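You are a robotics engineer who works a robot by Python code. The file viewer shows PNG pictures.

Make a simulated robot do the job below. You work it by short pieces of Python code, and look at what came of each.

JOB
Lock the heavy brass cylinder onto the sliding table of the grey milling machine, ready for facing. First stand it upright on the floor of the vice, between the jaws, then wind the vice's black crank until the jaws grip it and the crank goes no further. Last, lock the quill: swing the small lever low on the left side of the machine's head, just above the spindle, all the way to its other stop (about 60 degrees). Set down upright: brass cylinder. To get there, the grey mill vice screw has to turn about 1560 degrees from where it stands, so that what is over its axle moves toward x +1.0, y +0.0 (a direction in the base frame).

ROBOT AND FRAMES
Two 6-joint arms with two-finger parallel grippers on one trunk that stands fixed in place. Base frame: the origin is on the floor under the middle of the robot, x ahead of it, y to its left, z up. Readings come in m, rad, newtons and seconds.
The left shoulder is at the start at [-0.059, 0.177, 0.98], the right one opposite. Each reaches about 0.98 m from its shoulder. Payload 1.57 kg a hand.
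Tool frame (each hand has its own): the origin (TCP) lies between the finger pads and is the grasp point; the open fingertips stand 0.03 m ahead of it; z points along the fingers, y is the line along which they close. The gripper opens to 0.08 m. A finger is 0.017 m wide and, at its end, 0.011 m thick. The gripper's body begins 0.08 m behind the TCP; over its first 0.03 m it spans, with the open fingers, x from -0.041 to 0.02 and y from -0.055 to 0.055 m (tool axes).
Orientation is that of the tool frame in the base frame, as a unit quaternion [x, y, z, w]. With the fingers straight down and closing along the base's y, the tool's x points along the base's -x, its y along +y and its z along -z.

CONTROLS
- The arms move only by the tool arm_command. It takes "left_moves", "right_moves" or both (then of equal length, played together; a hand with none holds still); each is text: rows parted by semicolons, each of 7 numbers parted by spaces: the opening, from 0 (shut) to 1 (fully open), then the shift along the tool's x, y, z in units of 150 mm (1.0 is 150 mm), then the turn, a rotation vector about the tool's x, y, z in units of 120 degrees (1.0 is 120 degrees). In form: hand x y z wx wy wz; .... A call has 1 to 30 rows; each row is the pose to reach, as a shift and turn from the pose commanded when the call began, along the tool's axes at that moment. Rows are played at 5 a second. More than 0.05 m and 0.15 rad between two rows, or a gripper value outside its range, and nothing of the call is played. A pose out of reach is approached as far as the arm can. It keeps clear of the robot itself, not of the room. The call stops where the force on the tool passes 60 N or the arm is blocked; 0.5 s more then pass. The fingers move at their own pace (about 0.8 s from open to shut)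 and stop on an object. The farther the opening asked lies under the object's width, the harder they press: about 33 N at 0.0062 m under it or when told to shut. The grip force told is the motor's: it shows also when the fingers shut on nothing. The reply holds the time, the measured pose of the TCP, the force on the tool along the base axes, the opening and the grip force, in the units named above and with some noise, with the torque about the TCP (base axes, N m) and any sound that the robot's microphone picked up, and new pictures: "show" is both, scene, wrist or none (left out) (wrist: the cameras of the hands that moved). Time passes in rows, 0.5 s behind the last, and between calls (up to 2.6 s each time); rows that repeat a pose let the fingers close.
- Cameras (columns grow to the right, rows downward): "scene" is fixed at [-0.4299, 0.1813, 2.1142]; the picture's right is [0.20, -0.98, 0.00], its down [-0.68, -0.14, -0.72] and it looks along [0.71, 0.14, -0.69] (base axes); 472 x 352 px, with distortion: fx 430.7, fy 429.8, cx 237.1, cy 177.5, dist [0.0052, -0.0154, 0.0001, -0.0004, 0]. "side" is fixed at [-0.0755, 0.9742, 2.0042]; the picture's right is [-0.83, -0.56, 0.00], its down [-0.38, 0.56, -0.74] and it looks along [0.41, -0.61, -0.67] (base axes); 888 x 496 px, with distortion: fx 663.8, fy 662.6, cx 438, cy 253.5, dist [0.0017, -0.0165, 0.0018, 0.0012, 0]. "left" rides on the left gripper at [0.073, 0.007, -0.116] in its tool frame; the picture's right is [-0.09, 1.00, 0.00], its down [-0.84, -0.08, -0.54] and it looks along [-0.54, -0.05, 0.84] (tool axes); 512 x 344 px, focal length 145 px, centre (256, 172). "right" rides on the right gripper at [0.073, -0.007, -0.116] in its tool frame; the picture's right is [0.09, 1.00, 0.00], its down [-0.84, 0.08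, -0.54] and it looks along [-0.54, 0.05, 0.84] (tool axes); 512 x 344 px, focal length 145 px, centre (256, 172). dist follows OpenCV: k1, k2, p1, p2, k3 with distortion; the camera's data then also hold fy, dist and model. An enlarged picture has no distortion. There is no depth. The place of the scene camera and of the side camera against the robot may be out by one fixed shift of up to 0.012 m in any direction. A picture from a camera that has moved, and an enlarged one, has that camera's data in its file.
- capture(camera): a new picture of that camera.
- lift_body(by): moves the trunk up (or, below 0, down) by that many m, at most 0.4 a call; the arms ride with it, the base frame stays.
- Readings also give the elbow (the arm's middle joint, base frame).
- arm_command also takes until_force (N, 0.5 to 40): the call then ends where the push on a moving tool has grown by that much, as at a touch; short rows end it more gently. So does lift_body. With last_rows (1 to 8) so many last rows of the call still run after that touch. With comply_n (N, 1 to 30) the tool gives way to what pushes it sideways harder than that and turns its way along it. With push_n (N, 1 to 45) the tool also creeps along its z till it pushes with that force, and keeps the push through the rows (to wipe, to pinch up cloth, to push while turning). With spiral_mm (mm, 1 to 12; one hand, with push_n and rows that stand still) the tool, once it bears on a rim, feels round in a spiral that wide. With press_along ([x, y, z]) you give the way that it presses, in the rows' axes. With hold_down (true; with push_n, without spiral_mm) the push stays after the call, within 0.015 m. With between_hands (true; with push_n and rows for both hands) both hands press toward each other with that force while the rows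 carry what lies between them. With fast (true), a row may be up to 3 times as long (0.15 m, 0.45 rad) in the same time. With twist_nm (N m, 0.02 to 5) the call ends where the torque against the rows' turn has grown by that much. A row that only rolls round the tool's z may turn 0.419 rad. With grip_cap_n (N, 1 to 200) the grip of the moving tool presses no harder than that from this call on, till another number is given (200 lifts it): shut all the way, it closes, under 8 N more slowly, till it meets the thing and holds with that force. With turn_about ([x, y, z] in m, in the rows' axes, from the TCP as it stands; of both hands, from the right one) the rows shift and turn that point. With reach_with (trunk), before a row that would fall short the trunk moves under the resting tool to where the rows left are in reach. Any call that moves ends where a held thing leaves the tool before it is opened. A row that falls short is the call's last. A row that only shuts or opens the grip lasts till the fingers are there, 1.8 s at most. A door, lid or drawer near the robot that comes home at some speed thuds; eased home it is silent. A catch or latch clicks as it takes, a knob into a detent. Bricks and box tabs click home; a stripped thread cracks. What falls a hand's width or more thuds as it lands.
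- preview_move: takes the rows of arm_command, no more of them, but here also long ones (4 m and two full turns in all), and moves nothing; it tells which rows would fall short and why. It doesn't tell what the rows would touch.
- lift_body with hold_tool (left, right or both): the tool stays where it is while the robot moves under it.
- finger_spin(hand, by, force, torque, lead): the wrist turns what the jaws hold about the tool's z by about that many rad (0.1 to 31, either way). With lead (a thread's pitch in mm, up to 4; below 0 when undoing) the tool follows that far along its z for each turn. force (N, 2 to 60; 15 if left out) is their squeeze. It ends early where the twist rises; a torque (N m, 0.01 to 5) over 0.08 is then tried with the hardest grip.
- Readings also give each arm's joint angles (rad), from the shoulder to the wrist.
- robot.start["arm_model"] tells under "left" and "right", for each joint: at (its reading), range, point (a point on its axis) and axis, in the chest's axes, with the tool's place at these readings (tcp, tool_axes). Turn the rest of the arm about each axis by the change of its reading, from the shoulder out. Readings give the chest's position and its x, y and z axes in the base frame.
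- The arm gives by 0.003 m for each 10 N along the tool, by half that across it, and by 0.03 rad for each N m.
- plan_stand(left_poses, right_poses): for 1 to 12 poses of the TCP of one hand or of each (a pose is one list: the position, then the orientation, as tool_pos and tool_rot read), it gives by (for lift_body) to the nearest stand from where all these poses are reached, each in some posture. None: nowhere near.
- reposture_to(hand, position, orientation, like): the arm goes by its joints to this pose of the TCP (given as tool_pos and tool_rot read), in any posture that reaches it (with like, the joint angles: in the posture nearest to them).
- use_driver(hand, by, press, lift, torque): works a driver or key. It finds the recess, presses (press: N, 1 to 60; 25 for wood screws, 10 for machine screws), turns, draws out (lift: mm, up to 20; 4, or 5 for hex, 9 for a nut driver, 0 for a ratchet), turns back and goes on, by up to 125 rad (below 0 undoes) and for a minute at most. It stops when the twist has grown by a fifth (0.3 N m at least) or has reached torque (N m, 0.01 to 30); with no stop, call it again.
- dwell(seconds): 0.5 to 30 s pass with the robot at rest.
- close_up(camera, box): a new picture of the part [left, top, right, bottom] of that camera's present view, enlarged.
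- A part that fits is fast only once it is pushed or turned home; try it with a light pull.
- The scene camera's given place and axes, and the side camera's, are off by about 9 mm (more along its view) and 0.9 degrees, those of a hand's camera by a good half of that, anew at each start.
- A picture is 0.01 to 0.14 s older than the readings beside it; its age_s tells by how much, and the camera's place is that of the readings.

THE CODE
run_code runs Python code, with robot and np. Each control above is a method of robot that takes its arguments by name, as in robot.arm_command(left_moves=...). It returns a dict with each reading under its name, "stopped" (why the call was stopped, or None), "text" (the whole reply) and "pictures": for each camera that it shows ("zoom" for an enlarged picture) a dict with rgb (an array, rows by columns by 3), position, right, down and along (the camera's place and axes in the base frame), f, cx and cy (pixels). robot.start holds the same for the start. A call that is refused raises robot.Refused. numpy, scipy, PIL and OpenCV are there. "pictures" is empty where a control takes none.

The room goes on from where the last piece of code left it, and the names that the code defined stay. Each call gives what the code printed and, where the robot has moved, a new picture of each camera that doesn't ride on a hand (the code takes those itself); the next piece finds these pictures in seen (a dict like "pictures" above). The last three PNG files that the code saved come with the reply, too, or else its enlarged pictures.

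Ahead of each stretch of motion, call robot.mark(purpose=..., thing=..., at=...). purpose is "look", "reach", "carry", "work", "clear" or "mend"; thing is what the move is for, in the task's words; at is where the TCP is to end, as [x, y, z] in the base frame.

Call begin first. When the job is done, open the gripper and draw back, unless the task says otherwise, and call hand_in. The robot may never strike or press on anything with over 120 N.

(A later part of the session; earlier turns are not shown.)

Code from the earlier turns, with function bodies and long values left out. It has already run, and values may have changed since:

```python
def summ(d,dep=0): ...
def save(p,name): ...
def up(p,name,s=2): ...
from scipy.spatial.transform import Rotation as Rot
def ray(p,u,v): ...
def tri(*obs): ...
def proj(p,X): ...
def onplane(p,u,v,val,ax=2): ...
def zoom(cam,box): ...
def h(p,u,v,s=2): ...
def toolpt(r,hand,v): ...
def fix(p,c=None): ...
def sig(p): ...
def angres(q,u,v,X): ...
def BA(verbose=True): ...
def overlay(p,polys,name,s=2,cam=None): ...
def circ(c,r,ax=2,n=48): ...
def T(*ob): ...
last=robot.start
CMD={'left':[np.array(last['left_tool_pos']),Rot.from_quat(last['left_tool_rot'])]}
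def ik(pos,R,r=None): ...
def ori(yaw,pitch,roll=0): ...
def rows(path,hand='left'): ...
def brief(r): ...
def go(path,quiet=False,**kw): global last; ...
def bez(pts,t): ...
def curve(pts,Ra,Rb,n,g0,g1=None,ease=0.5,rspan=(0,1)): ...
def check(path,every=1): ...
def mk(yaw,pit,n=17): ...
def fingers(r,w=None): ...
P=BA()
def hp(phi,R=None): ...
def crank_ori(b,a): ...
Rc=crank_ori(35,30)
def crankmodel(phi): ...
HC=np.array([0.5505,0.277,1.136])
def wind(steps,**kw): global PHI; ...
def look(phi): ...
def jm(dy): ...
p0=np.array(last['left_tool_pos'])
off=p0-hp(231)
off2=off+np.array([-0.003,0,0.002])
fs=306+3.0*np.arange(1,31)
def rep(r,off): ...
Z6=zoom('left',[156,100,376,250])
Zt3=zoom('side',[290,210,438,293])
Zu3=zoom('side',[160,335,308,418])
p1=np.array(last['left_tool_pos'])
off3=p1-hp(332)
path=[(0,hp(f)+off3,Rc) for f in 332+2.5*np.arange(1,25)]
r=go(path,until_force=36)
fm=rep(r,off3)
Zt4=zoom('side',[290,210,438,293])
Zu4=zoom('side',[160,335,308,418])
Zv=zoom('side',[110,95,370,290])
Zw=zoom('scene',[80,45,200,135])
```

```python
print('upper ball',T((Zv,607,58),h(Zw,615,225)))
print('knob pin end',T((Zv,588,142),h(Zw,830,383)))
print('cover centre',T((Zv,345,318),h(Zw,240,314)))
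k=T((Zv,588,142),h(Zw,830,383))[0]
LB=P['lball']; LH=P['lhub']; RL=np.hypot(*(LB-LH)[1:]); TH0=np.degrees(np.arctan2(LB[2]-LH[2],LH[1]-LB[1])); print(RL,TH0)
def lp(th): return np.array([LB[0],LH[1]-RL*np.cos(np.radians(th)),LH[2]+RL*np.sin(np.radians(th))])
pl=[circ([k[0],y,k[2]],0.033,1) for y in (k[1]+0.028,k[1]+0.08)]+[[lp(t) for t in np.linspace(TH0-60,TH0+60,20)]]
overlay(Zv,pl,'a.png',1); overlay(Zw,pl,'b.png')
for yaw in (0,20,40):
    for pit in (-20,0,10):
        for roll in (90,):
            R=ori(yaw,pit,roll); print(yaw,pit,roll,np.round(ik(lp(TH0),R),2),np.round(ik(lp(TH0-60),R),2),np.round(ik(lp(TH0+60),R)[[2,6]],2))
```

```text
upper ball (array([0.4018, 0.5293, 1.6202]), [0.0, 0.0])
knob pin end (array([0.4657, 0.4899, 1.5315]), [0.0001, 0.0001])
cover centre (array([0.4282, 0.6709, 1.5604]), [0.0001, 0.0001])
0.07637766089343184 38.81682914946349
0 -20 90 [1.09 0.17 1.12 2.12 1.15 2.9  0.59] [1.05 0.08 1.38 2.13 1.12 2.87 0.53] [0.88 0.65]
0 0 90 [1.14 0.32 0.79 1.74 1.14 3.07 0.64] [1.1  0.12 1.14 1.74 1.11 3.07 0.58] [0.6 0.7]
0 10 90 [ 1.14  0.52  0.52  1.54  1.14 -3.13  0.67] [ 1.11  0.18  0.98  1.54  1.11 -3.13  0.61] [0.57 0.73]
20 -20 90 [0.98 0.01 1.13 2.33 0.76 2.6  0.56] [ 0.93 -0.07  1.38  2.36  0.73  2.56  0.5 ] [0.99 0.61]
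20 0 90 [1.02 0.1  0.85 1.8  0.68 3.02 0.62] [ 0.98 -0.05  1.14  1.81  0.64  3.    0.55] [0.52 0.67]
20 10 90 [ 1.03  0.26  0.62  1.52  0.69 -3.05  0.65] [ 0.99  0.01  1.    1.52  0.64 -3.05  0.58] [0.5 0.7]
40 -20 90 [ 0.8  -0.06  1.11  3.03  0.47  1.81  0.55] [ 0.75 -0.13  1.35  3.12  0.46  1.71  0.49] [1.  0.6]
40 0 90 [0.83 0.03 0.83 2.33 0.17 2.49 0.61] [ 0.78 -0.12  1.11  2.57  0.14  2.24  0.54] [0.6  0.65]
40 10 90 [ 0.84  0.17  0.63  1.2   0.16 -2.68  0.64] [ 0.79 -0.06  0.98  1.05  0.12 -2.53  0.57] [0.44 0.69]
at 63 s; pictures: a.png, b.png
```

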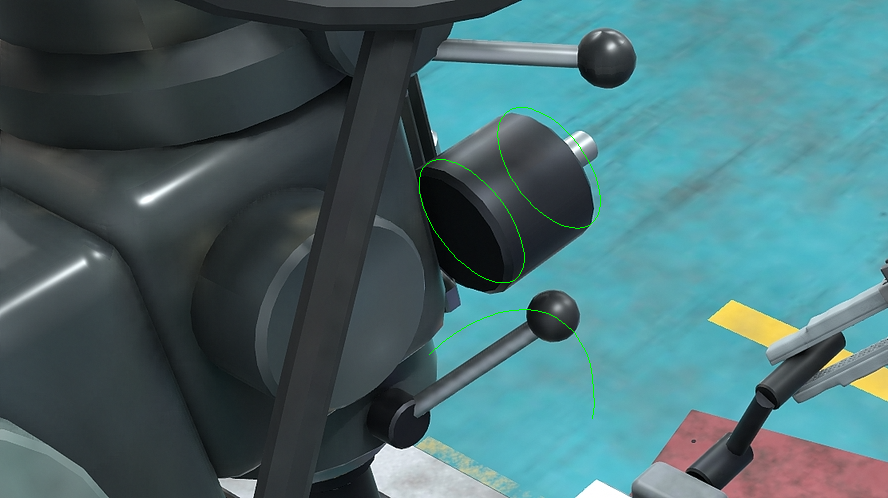

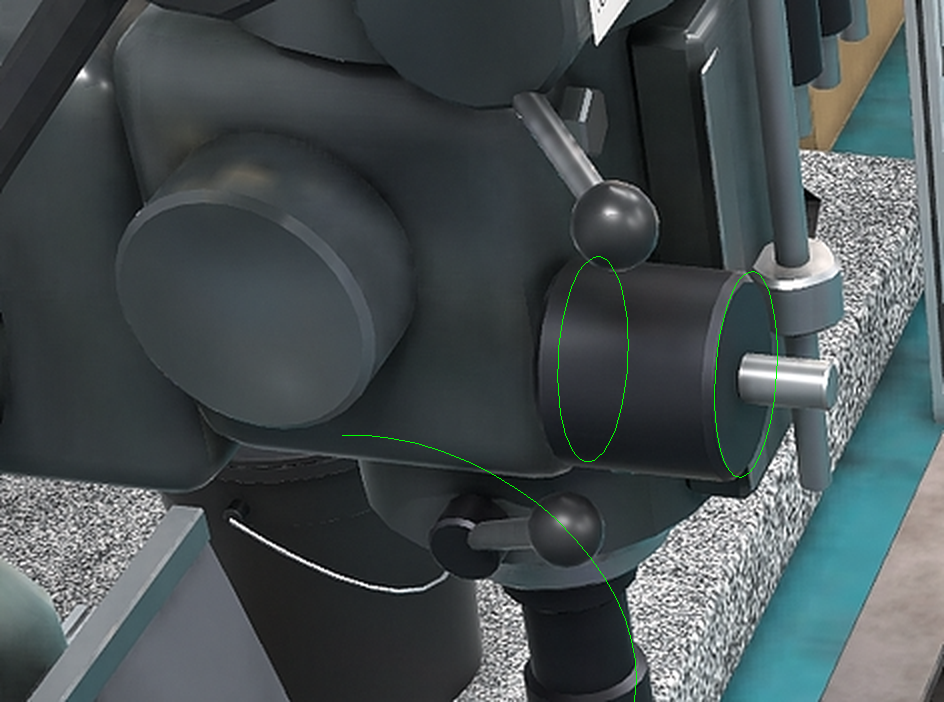

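```python
def fk(q,r=None):
    r=r or last
    C=np.array(r['chest axes']).T; c0=np.array(r['chest position'])
    q1,q2,q4,q5,q6,q7=q; rr=0.3432*np.sin(q2)+0.3168*np.sin(q4)+0.1; z=0.3432*np.cos(q2)+0.3168*np.cos(q4)
    T0=np.array([[0,0,1],[0,1,0],[-1,0,0]],float)
    M=Rot.from_rotvec([0,0,q1]).as_matrix()@Rot.from_euler('XYX',[-q5,q6,-q7]).as_matrix()@T0
    p=np.array([0.03+rr*np.cos(q1),0.1766+rr*np.sin(q1),z])+0.22*M[:,2]
    return c0+C@p,Rot.from_matrix(C@M)
def flip(q):
    w=lambda a:(a+np.pi)%(2*np.pi)-np.pi
    return np.array([q[0],q[1],q[2],w(q[3]+np.pi),-q[4],w(q[5]+np.pi)])
p2=np.array(last['left_tool_pos']); CMD['left']=[p2+[0.002,0,0.0005],Rc]
def lori(th): return ori(12,-12,90-th)
Rl=lori(TH0); zl=Rl.as_matrix()[:,2]
GL=LB-0.019*zl; preL=GL-0.04*zl
zc=Rc.as_matrix()[:,2]
qa=ik(CMD['left'][0],Rc)[:6]; qb=ik(CMD['left'][0]-0.11*zc,Rc)[:6]; qd=flip(ik(preL,Rl)); qc=flip(ik(preL-0.04*zl-[0,0.0,0.02],Rl))
print(qa,qb,qc,qd)
tt=np.linspace(0,1,300); PP=[fk(bez([qa,qb,qc,qd],t)) for t in tt]
L=np.r_[0,np.cumsum([max(np.linalg.norm(b[0]-a[0]),(a[1].inv()*b[1]).magnitude()/3.3) for a,b in zip(PP[:-1],PP[1:])])]; print(L[-1])
n=18; path=[]
for i in range(1,n+1):
    u=i/n; u=0.4*u+0.6*(3*u*u-2*u**3); p,R=fk(bez([qa,qb,qc,qd],np.interp(u*L[-1],L,tt))); path.append((0.55,p,R))
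for g,p,R in path[:6]: print('handle in tool',R.inv().apply(hp(332)-p),R.inv().apply(hp(332)+[0,0.047,0]-p))
check(path)
sw=[(0,lp(t)-0.019*zl,lori(t)) for t in np.linspace(TH0,TH0-70,8)]
print(robot.preview_move(left_moves=rows(path+sw))['text'])
```

```text
[-0.0234 -0.1699  1.3546 -0.9325  0.7012 -0.7587] [-0.2335 -0.3489  1.1619 -1.0473  0.8773 -0.5964] [ 1.2466 -0.1453  1.2118 -1.16   -1.0654  0.5029] [ 1.1667 -0.0489  1.1066 -1.1404 -0.9925  0.4649]
0.4699604395610062
handle in tool [-0.0058 -0.005   0.0208] [ 0.0349 -0.0047  0.0443]
handle in tool [-0.0133 -0.015   0.0307] [ 0.0275 -0.0135  0.054 ]
handle in tool [-0.0235 -0.0291  0.0315] [ 0.0174 -0.026   0.0546]
handle in tool [-0.0344 -0.0465  0.0276] [ 0.0064 -0.0417  0.0504]
handle in tool [-0.0454 -0.0674  0.0204] [-0.0047 -0.0605  0.0429]
handle in tool [-0.0562 -0.0915  0.0108] [-0.0157 -0.0826  0.0328]
0 0.55 [0.4962 0.2717 1.2271] step 0.013 0.009 [-0.04 -0.19  1.33 -0.95  0.71 -0.73  0.48]
1 0.55 [0.4904 0.2738 1.2415] step 0.016 0.053 [-0.03 -0.22  1.3  -0.97  0.69 -0.67  0.48]
2 0.55 [0.4899 0.2838 1.2548] step 0.017 0.071 [-0.   -0.23  1.28 -0.99  0.63 -0.61  0.48]
3 0.55 [0.4916 0.2982 1.2685] step 0.020 0.083 [ 0.05 -0.24  1.26 -1.01  0.56 -0.54  0.48]
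4 0.55 [0.4939 0.3164 1.2831] step 0.023 0.093 [ 0.11 -0.24  1.24 -1.02  0.46 -0.47  0.49]
5 0.55 [0.4957 0.3378 1.299 ] step 0.027 0.100 [ 0.18 -0.24  1.23 -1.04  0.36 -0.39  0.49]
6 0.55 [0.4959 0.3619 1.3163] step 0.030 0.106 [ 0.27 -0.24  1.22 -1.05  0.24 -0.3   0.49]
7 0.55 [0.4933 0.3884 1.3351] step 0.033 0.110 [ 0.37 -0.23  1.21 -1.07  0.1  -0.21  0.5 ]
8 0.55 [0.4872 0.4155 1.3545] step 0.034 0.107 [ 0.47 -0.22  1.2   2.06  0.04  3.03  0.5 ]
9 0.55 [0.4774 0.4416 1.3736] step 0.034 0.100 [ 0.58 -0.21  1.19  2.05  0.18  3.12  0.51]
10 0.55 [0.4642 0.4659 1.392 ] step 0.033 0.092 [ 0.68 -0.19  1.19  2.04  0.32 -3.08  0.51]
11 0.55 [0.4482 0.4877 1.4093] step 0.032 0.083 [ 0.78 -0.17  1.18  2.03  0.46 -3.    0.51]
12 0.55 [0.4303 0.5065 1.4251] step 0.030 0.073 [ 0.88 -0.16  1.17  2.02  0.59 -2.92  0.52]
13 0.55 [0.4119 0.5222 1.4392] step 0.028 0.063 [ 0.96 -0.14  1.17  2.01  0.7  -2.85  0.52]
14 0.55 [0.3941 0.5349 1.4516] step 0.025 0.053 [ 1.04 -0.12  1.16  2.01  0.81 -2.79  0.53]
15 0.55 [0.3783 0.5449 1.4626] step 0.022 0.044 [ 1.1  -0.1   1.15  2.    0.9  -2.73  0.54]
16 0.55 [0.3662 0.5527 1.4727] step 0.018 0.035 [ 1.15 -0.08  1.13  2.    0.96 -2.69  0.54]
17 0.55 [0.3652 0.558  1.4826] step 0.011 0.020 [ 1.17 -0.05  1.11  2.    0.99 -2.68  0.55]
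every row is in reach
every row is in reach
at 63 s; pictures: scene, side
```

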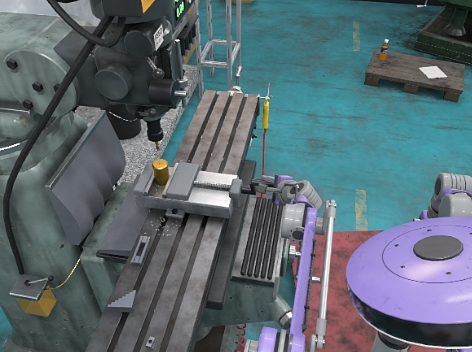

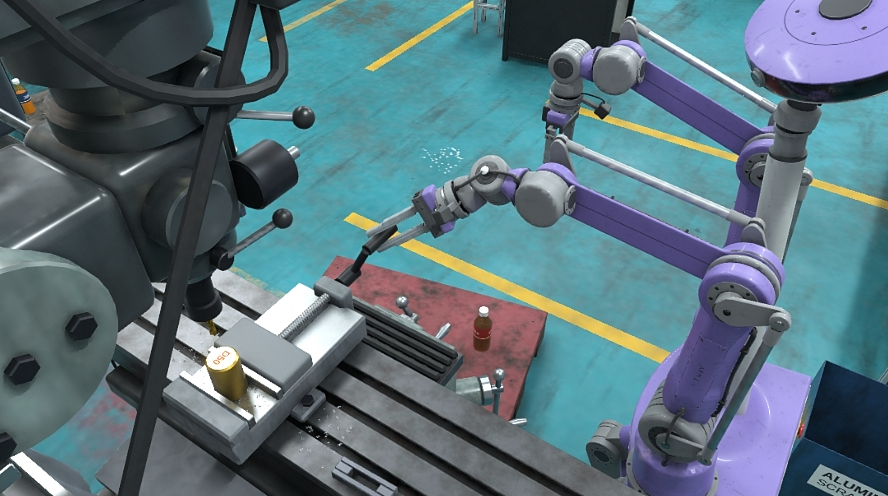

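```python
def segd(X,a,b):
    a=np.array(a,float);b=np.array(b,float);ab=b-a;t=np.clip((X-a)@ab/max(ab@ab,1e-12),0,1);return np.linalg.norm(X-a-t[:,None]*ab,axis=1)
hh=hp(332)
OB={'handle':([hh[0],0.25,hh[2]],[hh[0],0.325,hh[2]],0.011),'arm':([hh[0],0.325,hh[2]],[HC[0],0.325,HC[2]],0.008),'ball':(LB,LB,0.012),'rod':(LB,LH,0.005),
'knob':([0.4657,0.53,1.5315],[0.4657,0.57,1.5315],0.034),'pin':([0.4657,0.49,1.5315],[0.4657,0.52,1.5315],0.008),'uball':([0.4018,0.5293,1.62],[0.44,0.57,1.63],0.013),
'quill':([0.5527,0.631,1.42],[0.5527,0.631,1.7],0.075),'stop':([0.5527,0.52,1.44],[0.5527,0.52,1.65],0.02),'spindle':([0.5527,0.631,1.26],[0.5527,0.631,1.4],0.025)}
def handpts(g,p,R):
    w=g*0.04; v=[[x,sg*y,z] for sg in(1,-1) for y in (w,w+0.011) for x in(-.0085,0,.0085) for z in np.linspace(-.08,.03,23)]
    v+=[[x,y,z] for x in(-.041,.02) for y in(-.055,0,.055) for z in(-.08,-.12)]+[[0.073+a,0.007+b,-0.12+c] for a in(-.02,.025) for b in(-.02,.02) for c in(-.02,.02)]
    return np.array(p)+R.apply(v)
def clear(path):
    for i,(g,p,R) in enumerate(path):
        X=handpts(g,p,R); ds=sorted((round(float(segd(X,a,b).min()-r),4),k) for k,(a,b,r) in OB.items()); print(i,p,ds[:2])
c0=CMD['left'][0]
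w1=c0-0.02*zc; w2=c0-0.045*zc
preL=GL-0.035*zl
qa=ik(w2,Rc)[:6]; qb=ik(w2-0.075*zc,Rc)[:6]; qd=flip(ik(preL,Rl)); qc=flip(ik(preL-0.11*zl,Rl))
PP=[fk(bez([qa,qb,qc,qd],t)) for t in tt]
L=np.r_[0,np.cumsum([max(np.linalg.norm(b[0]-a[0]),(a[1].inv()*b[1]).magnitude()/3.3) for a,b in zip(PP[:-1],PP[1:])])]; print(L[-1])
n=17; path=[(0.58,w1,Rc),(0.58,w2,Rc)]
for i in range(1,n+1):
    u=i/n; u=0.55*u+0.45*(3*u*u-2*u**3); q=bez([qa,qb,qc,qd],np.interp(u*L[-1],L,tt)); p,R=fk(q); path.append((0.58,p,R)); print(np.round(q,2))
clear(path+[(0.58,GL,Rl),(0.3,GL,Rl)]+[(0.3,p,R) for g,p,R in sw])
print(robot.preview_move(left_moves=rows(path+sw))['text'])
```

```text
0.4686122426369381
[-0.1  -0.27  1.25 -1.    0.75 -0.64]
[-0.06 -0.28  1.23 -1.02  0.69 -0.59]
[-0.01 -0.29  1.22 -1.03  0.61 -0.52]
[ 0.06 -0.29  1.21 -1.04  0.52 -0.46]
[ 0.14 -0.29  1.2  -1.06  0.41 -0.38]
[ 0.23 -0.29  1.19 -1.07  0.29 -0.3 ]
[ 0.34 -0.28  1.19 -1.08  0.16 -0.22]
[ 0.44 -0.27  1.18 -1.09  0.01 -0.13]
[ 0.55 -0.26  1.18 -1.11 -0.13 -0.04]
[ 0.66 -0.24  1.17 -1.12 -0.28  0.04]
[ 0.77 -0.23  1.17 -1.13 -0.42  0.13]
[ 0.88 -0.21  1.17 -1.13 -0.56  0.21]
[ 0.97 -0.19  1.16 -1.14 -0.69  0.28]
[ 1.06 -0.16  1.15 -1.15 -0.81  0.35]
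[ 1.14 -0.13  1.14 -1.15 -0.92  0.42]
[ 1.18 -0.08  1.12 -1.15 -1.    0.47]
[ 1.16 -0.04  1.1  -1.14 -0.98  0.46]
0 [0.4897 0.268  1.2289] [(0.0096, 'handle'), (0.0324, 'arm')]
1 [0.472  0.2555 1.2414] [(0.0168, 'handle'), (0.0502, 'arm')]
2 [0.4652 0.255  1.2535] [(0.0223, 'handle'), (0.0555, 'arm')]
3 [0.4665 0.2661 1.2645] [(0.0235, 'handle'), (0.0493, 'arm')]
4 [0.47   0.2816 1.2758] [(0.0238, 'handle'), (0.0414, 'arm')]
5 [0.4739 0.3006 1.2882] [(0.0287, 'handle'), (0.0369, 'arm')]
6 [0.477  0.3228 1.3021] [(0.04, 'handle'), (0.043, 'arm')]
7 [0.4784 0.3477 1.3175] [(0.0596, 'handle'), (0.0626, 'arm')]
8 [0.4769 0.375  1.3347] [(0.0876, 'handle'), (0.0906, 'arm')]
9 [0.4718 0.4027 1.3528] [(0.1009, 'stop'), (0.1187, 'handle')]
10 [0.4629 0.4296 1.3711] [(0.08, 'stop'), (0.1096, 'quill')]
11 [0.4504 0.4548 1.3891] [(0.0716, 'stop'), (0.0887, 'knob')]
12 [0.4348 0.4777 1.4065] [(0.0622, 'knob'), (0.0767, 'stop')]
13 [0.417  0.4978 1.4228] [(0.0445, 'knob'), (0.0489, 'ball')]
14 [0.398  0.5149 1.4378] [(0.0255, 'ball'), (0.0325, 'rod')]
15 [0.3794 0.5293 1.4516] [(0.018, 'ball'), (0.025, 'rod')]
16 [0.3628 0.5418 1.4645] [(0.0266, 'ball'), (0.0336, 'rod')]
17 [0.355  0.5544 1.4783] [(0.0335, 'ball'), (0.0405, 'rod')]
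18 [0.37   0.559  1.4837] [(0.0214, 'ball'), (0.0284, 'rod')]
19 [0.4035 0.5661 1.491 ] [(0.0084, 'knob'), (0.0112, 'ball')]
20 [0.4035 0.5661 1.491 ] [(0.0, 'ball'), (0.0051, 'rod')]
21 [0.4035 0.5661 1.491 ] [(0.0, 'ball'), (0.0051, 'rod')]
22 [0.4035 0.5587 1.4799] [(-0.0094, 'ball'), (-0.0024, 'rod')]
23 [0.4035 0.5533 1.4677] [(-0.0074, 'ball'), (-0.0041, 'rod')]
24 [0.4035 0.5501 1.4548] [(0.0018, 'ball'), (0.0069, 'rod')]
25 [0.4035 0.5493 1.4415] [(0.014, 'ball'), (0.019, 'rod')]
26 [0.4035 0.5507 1.4283] [(0.0265, 'ball'), (0.0303, 'rod')]
27 [0.4035 0.5544 1.4155] [(0.0387, 'ball'), (0.0407, 'rod')]
28 [0.4035 0.5603 1.4035] [(0.0498, 'rod'), (0.0506, 'ball')]
every row is in reach
at 63 s; pictures: scene, side
```

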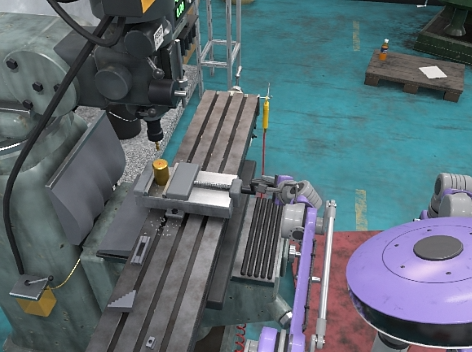

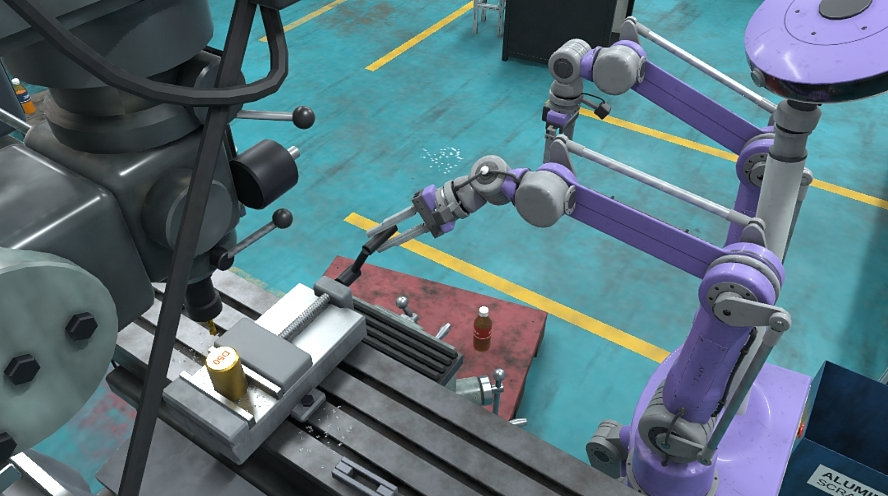

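```python
robot.mark(purpose='clear',thing="vice's black crank",at=[float(x) for x in w2])
r=go([(0.58,c0,Rc),(0.58,w1,Rc),(0.58,w2,Rc)],quiet=True)
Rm=Rot.from_quat(r['left_tool_rot']); print(w2,(Rc.inv()*Rm).as_rotvec())
CMD['left']=[np.array(r['left_tool_pos']),Rm]
pth=path[2:]
tx=robot.preview_move(left_moves=rows(pth+sw))['text']; print(tx)
if r['stopped'] is None and 'every row' in tx:
    robot.mark(purpose='reach',thing='quill lock lever',at=[float(x) for x in GL])
    r=go(pth,show='wrist'); print(preL,(Rl.inv()*Rot.from_quat(r['left_tool_rot'])).as_rotvec())
    lm=[circ(LB,0.012,0),circ(LH,0.0125,0),[lp(t) for t in np.linspace(TH0-60,TH0,12)]]
    Zx=zoom('left',[146,80,366,250]); overlay(Zx,lm,'a.png',cam='left')
    Zy=zoom('side',[190,170,420,310]); overlay(Zy,crankmodel(332.1)+fingers(r),'b.png',1,cam='side')
```

```text
t 64.8 stop None pos [0.4741, 0.2541, 1.2408] F [-0.4, 1.0, 0.1] T [-0.03, 0.04, 0.0] w 0.0469 gf 0.1
[0.472  0.2555 1.2414] [ 0.0138  0.0045 -0.0006]
every row is in reach
time: 68.7
left_tool_pos: [0.3713, 0.5576, 1.4864]
left_tool_rot: [0.216, 0.591, 0.408, 0.661]
left_contact_force: [0.2, 0.0, -0.3]
left_torque: [-0.02, 0.0, -0.02]
left_width: 0.0469
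left_grasp_force: 0.1
left_joint angles: [1.162, -0.04, 0.0, 1.094, -1.141, -0.997, 0.457]
left_elbow: [-0.0123, 0.1625, 1.319]
right_tool_pos: [0.3794, -0.1756, 1.1809]
right_tool_rot: [0.001, 1.0, 0.0, 0.0]
right_contact_force: [0.3, -0.1, 0.0]
right_torque: [0.02, 0.0, 0.0]
right_width: 0.0798
right_grasp_force: 0.1
right_joint angles: [0.0, -0.044, 0.0, 1.114, 0.0, 1.419, 0.0]
right_elbow: [-0.021, -0.1777, 1.3236]
left joints allow a turn about the tool's z of: [3.316, -2.443]
trunk travel left (down, up): [-0.263, 0.064]
chest position: [-0.088, 0.0012, 0.984]
chest axes: [[0.9885, 0.0, -0.1514], [0.0, 1.0, 0.0], [0.1514, 0.0, 0.9885]]
[0.37   0.559  1.4837] [ 0.0044 -0.005   0.0087]
at 69 s; pictures: scene, side, a.png, b.png
```

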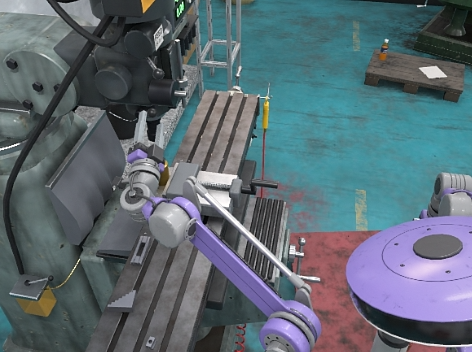

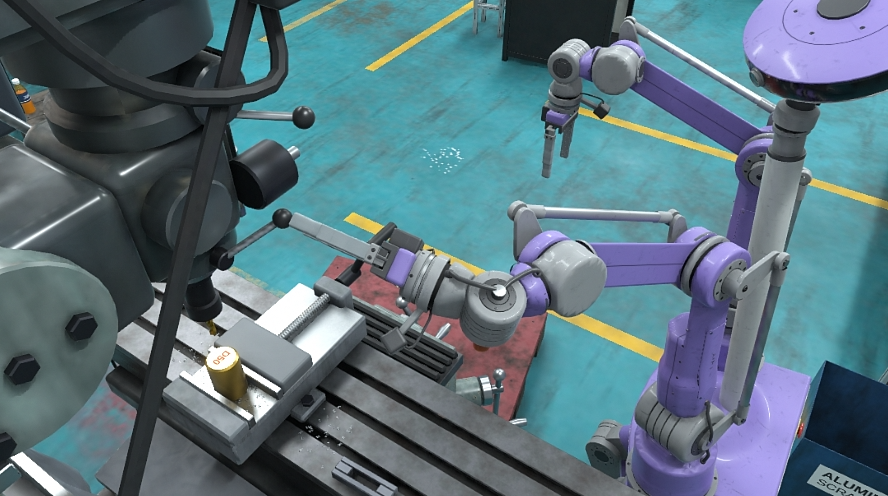

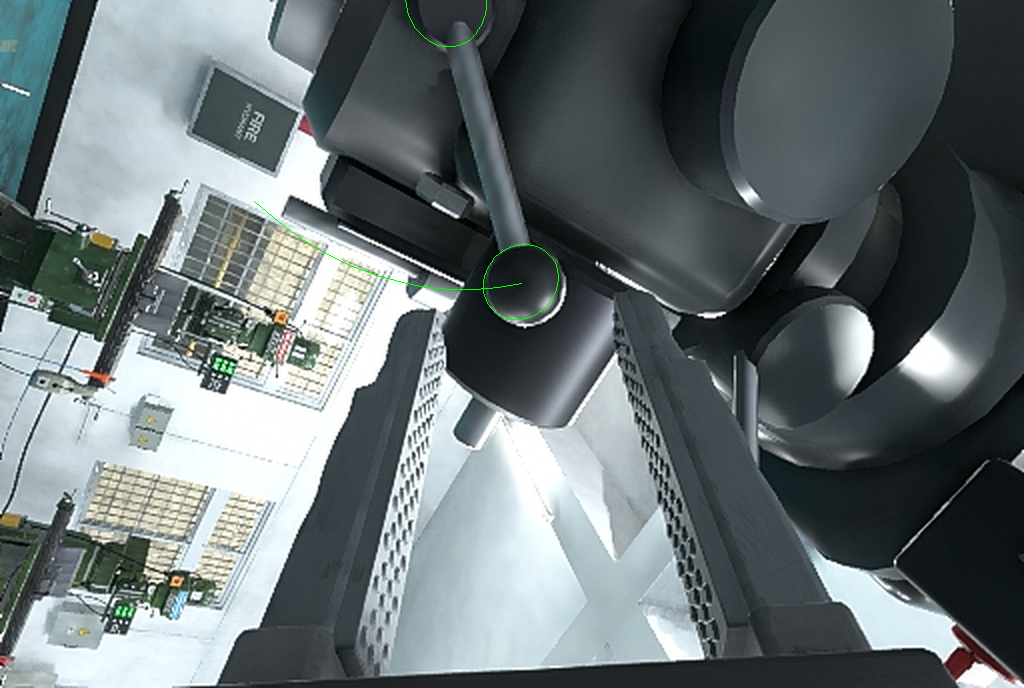

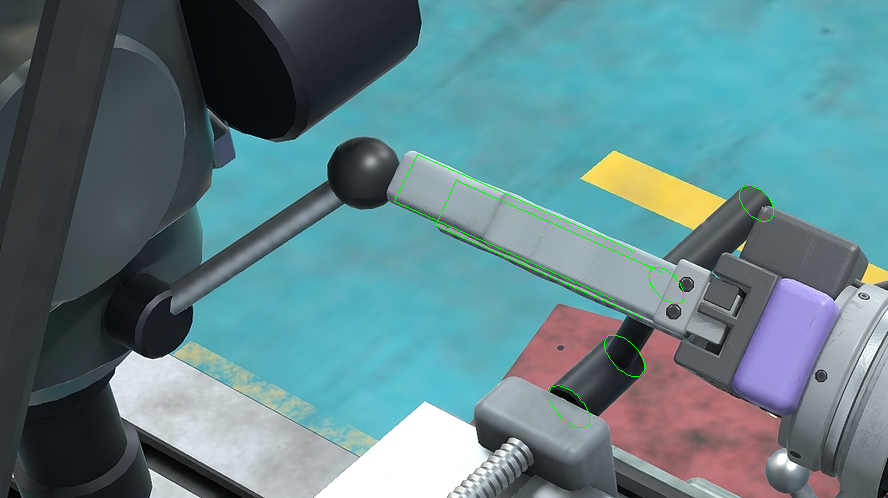

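```python
CMD['left']=[np.array(last['left_tool_pos']),Rot.from_quat(last['left_tool_rot'])]
dl=np.array([0,0.0003,0.0008])
path=curve([CMD['left'][0],GL+dl],CMD['left'][1],Rl,3,0.58,0.52)+[(0,GL+dl,Rl)]
r=go(path,quiet=True,grip_cap_n=20); print(GL)
Zx=zoom('left',[146,80,366,250]); overlay(Zx,lm,'a.png',cam='left')
if r['stopped'] is None and 0.02<r['left_width']<0.028:
    robot.mark(purpose='work',thing='quill lock lever',at=[float(x) for x in lp(TH0-60)-0.019*zl])
    path=[(0,lp(t)-0.019*zl+dl,lori(t)) for t in TH0-3.5*np.arange(1,23)]
    r=go(path,until_force=20)
    b=toolpt(r,'left',[0,0,0.019]); th=np.degrees(np.arctan2(b[2]-LH[2],LH[1]-b[1])); print('ball',b,'theta',th,'swing',TH0-th)
    Zx=zoom('left',[146,80,366,250]); overlay(Zx,lm,'b.png',cam='left')
    Zy=zoom('side',[190,190,380,310]); overlay(Zy,lm+[circ(lp(TH0-60),0.012,0)],'c.png',1,cam='side')
```

```text
t 70.8 stop None pos [0.4019, 0.5664, 1.4899] F [-0.2, 0.6, -0.1] T [0.04, -0.1, 0.05] w 0.0243 gf 17.9
[0.4035 0.5661 1.491 ]
time: 75.4
left_tool_pos: [0.4013, 0.5545, 1.4157]
left_tool_rot: [0.488, 0.387, 0.702, 0.347]
left_contact_force: [-2.1, -4.3, 2.1]
left_torque: [0.18, -0.12, -0.06]
left_width: 0.0243
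left_grasp_force: 18.4
left_joint angles: [1.056, -0.065, 0.0, 1.328, -1.08, -0.895, -0.73]
left_elbow: [-0.0184, 0.155, 1.3219]
right_tool_pos: [0.3797, -0.177, 1.1805]
right_tool_rot: [0.001, 1.0, 0.0, 0.0]
right_contact_force: [-0.8, -0.6, 0.1]
right_torque: [0.03, 0.01, 0.0]
right_width: 0.0798
right_grasp_force: 0.1
right_joint angles: [0.0, -0.044, 0.0, 1.114, 0.0, 1.419, 0.0]
right_elbow: [-0.021, -0.1777, 1.3236]
left joints allow a turn about the tool's z of: [2.269, -3.665]
trunk travel left (down, up): [-0.264, 0.064]
chest position: [-0.0896, -0.0011, 0.9841]
chest axes: [[0.9885, 0.0001, -0.151], [0.0, 1.0, 0.0007], [0.151, -0.0007, 0.9885]]
heard: click
stopped in row 20 (left hand): the force on the tool changed by as much as was asked; the commanded pose now lies on the row's line, as far along as the tool got
ball [0.4194 0.5584 1.42  ] theta -20.845053508214473 swing 59.661882657677964
at 75 s; pictures: scene, side, a.png, b.png, c.png
```

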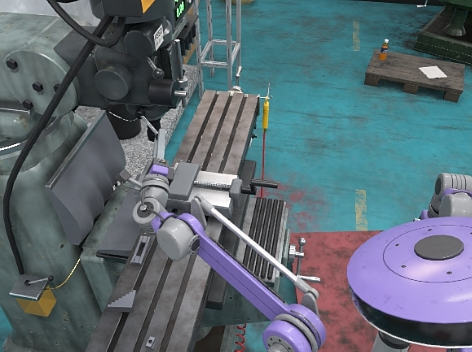

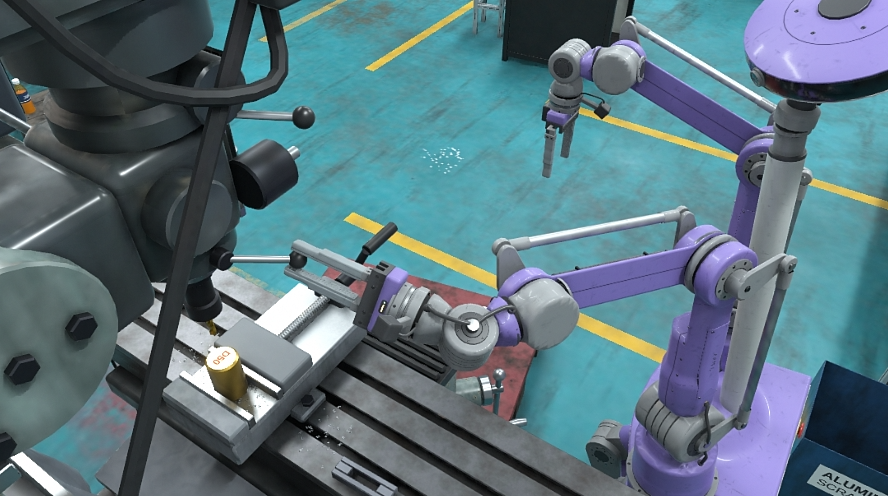

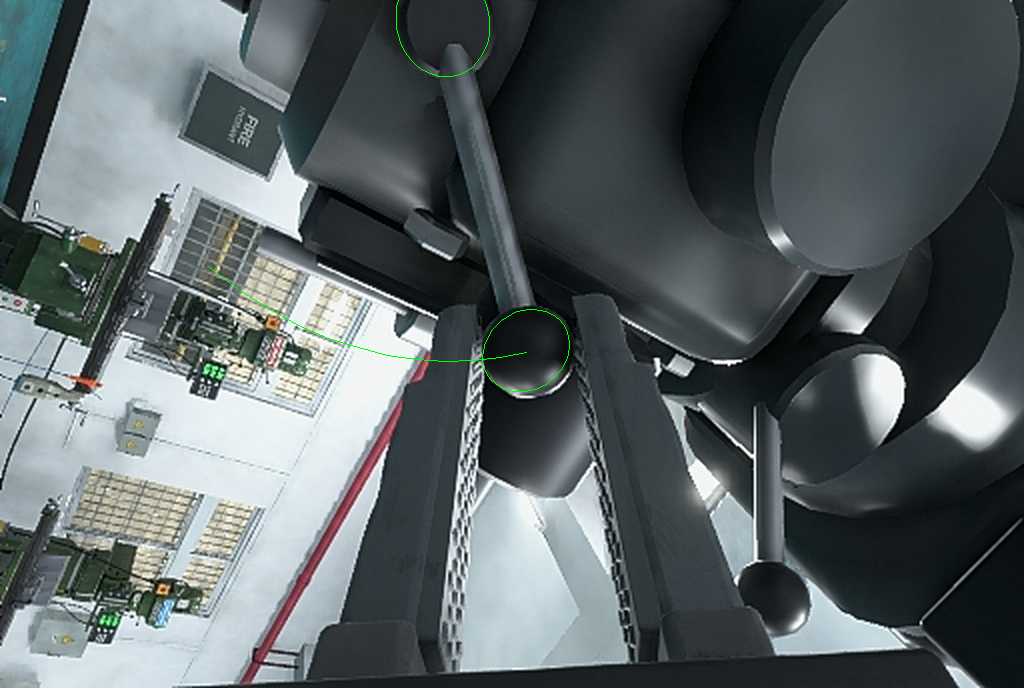

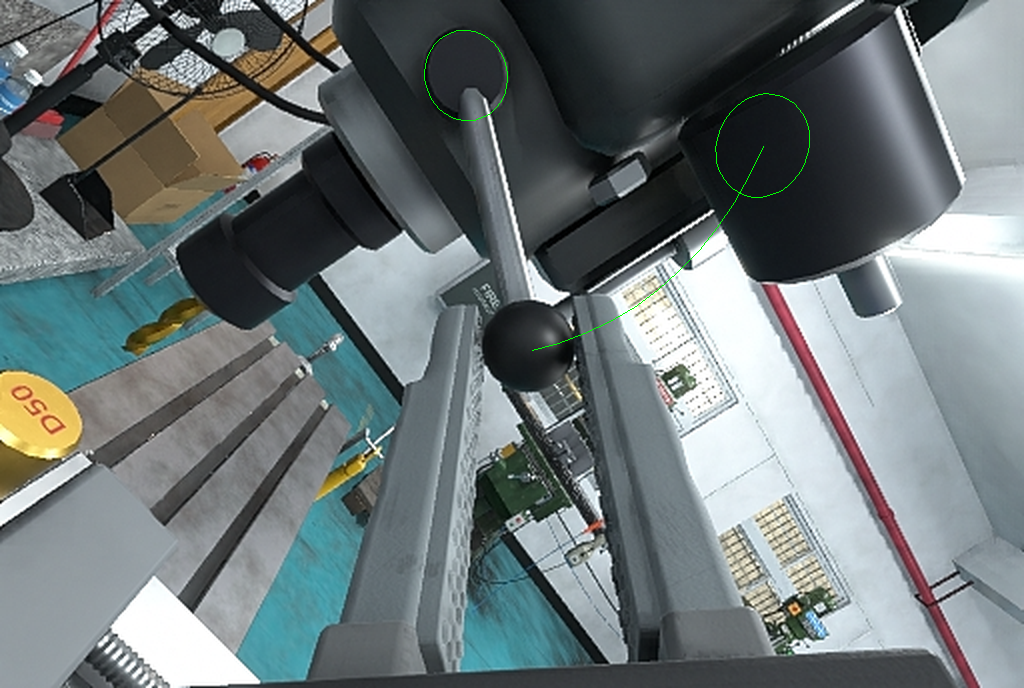

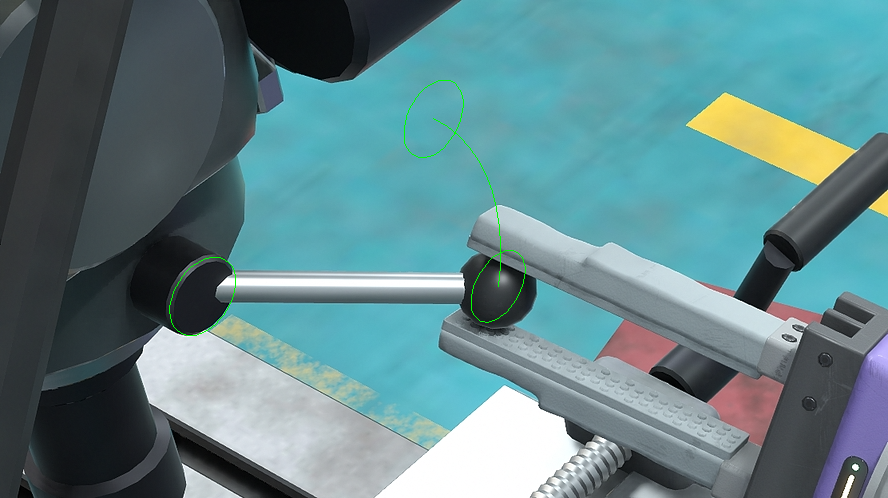

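```python
p3,R3=CMD['left']; z3=R3.as_matrix()[:,2]
E=p3+np.array([-0.095,-0.04,-0.035])
path=[(0.7,p3,R3)]+curve([p3,p3-0.06*z3,E],R3,R3,5,0.7,1.0)
tx=robot.preview_move(left_moves=rows(path))['text']; print(tx)
if 'every row' in tx:
    robot.mark(purpose='clear',thing='quill lock lever',at=[float(x) for x in E])
    r=go(path,grip_cap_n=200)
    Zy=zoom('side',[190,190,420,320]); overlay(Zy,lm+[circ(lp(TH0-60),0.012,0)]+crankmodel(332.1),'a.png',1,cam='side')
    Zu5=zoom('side',[160,335,308,418]); Zu5['cam']='side'
    ct=onplane(fix(Zu5),369,139,1.2025); print(ct)
    overlay(Zu5,[circ([ct[0],ct[1],z],0.025) for z in (1.1995,1.126)],'b.png',1)
    Lf=robot.capture(camera='left')['pictures']['left']; overlay(Lf,lm+[circ([ct[0],ct[1],z],0.025) for z in (1.1995,1.126)],'c.png',cam='left')
```

```text
every row is in reach
time: 77.8
left_tool_pos: [0.3058, 0.5186, 1.3787]
left_tool_rot: [0.487, 0.389, 0.7, 0.348]
left_contact_force: [-0.2, -0.2, -0.1]
left_torque: [0.0, 0.02, -0.02]
left_width: 0.0801
left_grasp_force: 0.0
left_joint angles: [1.243, -0.3, 0.0, 1.436, -1.141, -1.061, -0.62]
left_elbow: [-0.0399, 0.0793, 1.3095]
right_tool_pos: [0.3795, -0.1767, 1.1806]
right_tool_rot: [0.001, 1.0, 0.0, 0.0]
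right_contact_force: [0.0, 0.0, -0.1]
right_torque: [0.01, -0.03, 0.0]
right_width: 0.0798
right_grasp_force: 0.1
right_joint angles: [0.0, -0.044, 0.0, 1.114, 0.0, 1.419, 0.0]
right_elbow: [-0.021, -0.1777, 1.3236]
left joints allow a turn about the tool's z of: [2.269, -3.491]
trunk travel left (down, up): [-0.263, 0.064]
chest position: [-0.0883, -0.0003, 0.9857]
chest axes: [[0.9885, 0.0, -0.1513], [0.0, 1.0, -0.0001], [0.1513, 0.0001, 0.9885]]
[0.5522 0.6312 1.2025]
at 78 s; pictures: scene, side, a.png, b.png, c.png
```

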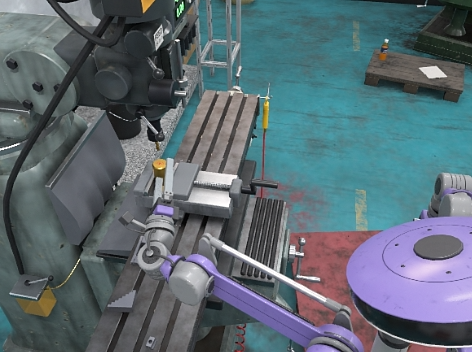

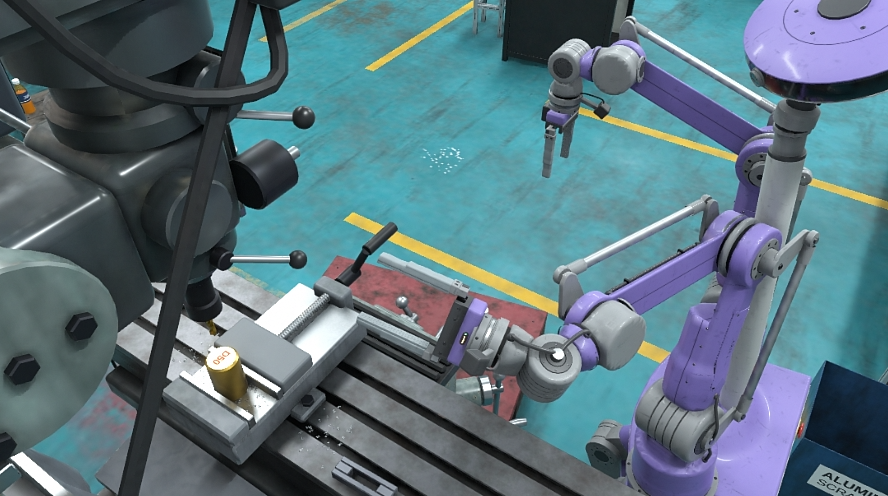

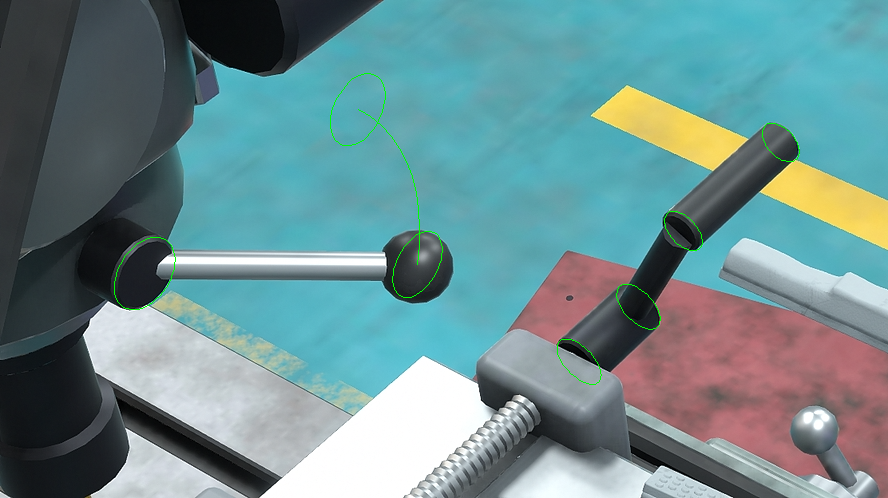

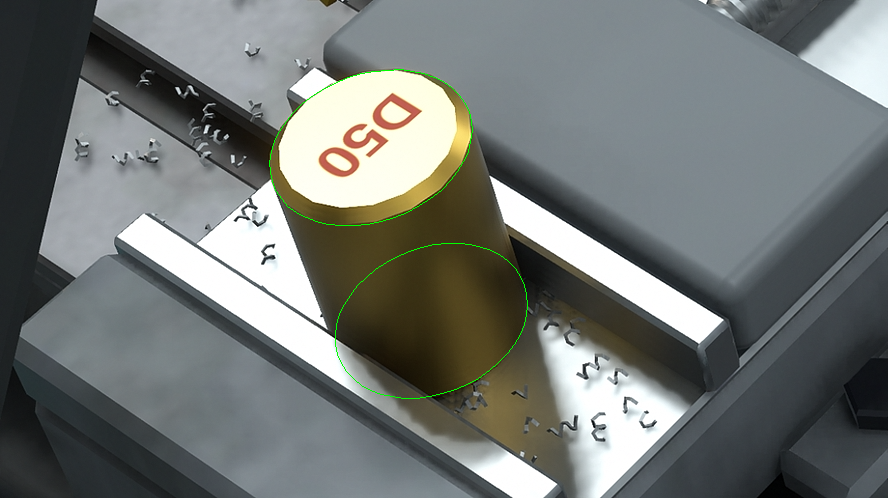

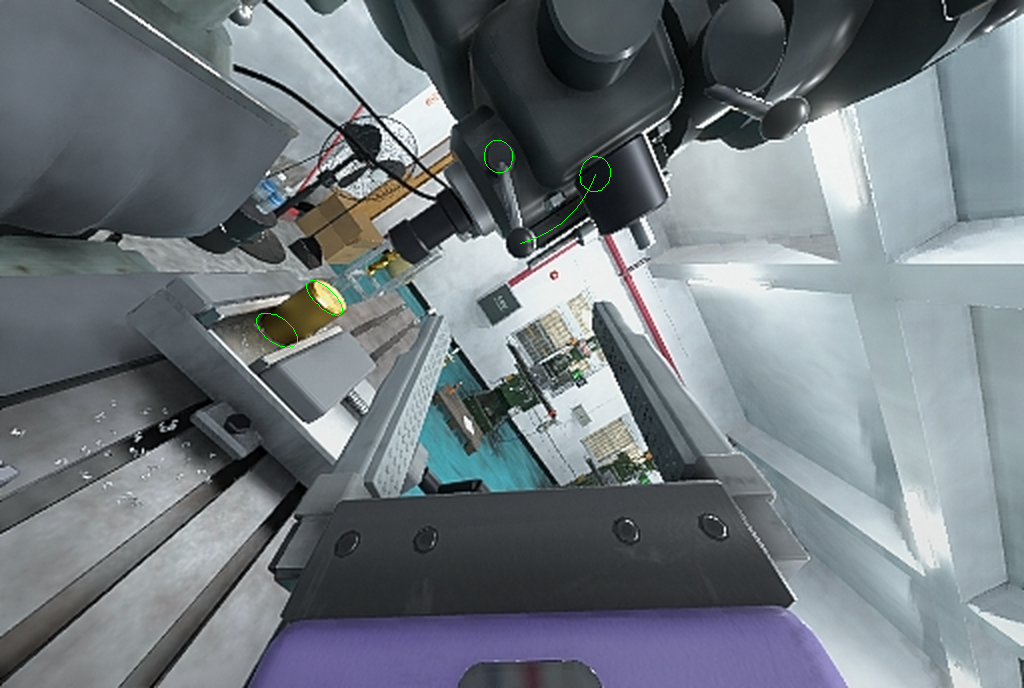

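Request:
hand_in()

```text
Handed in.
```

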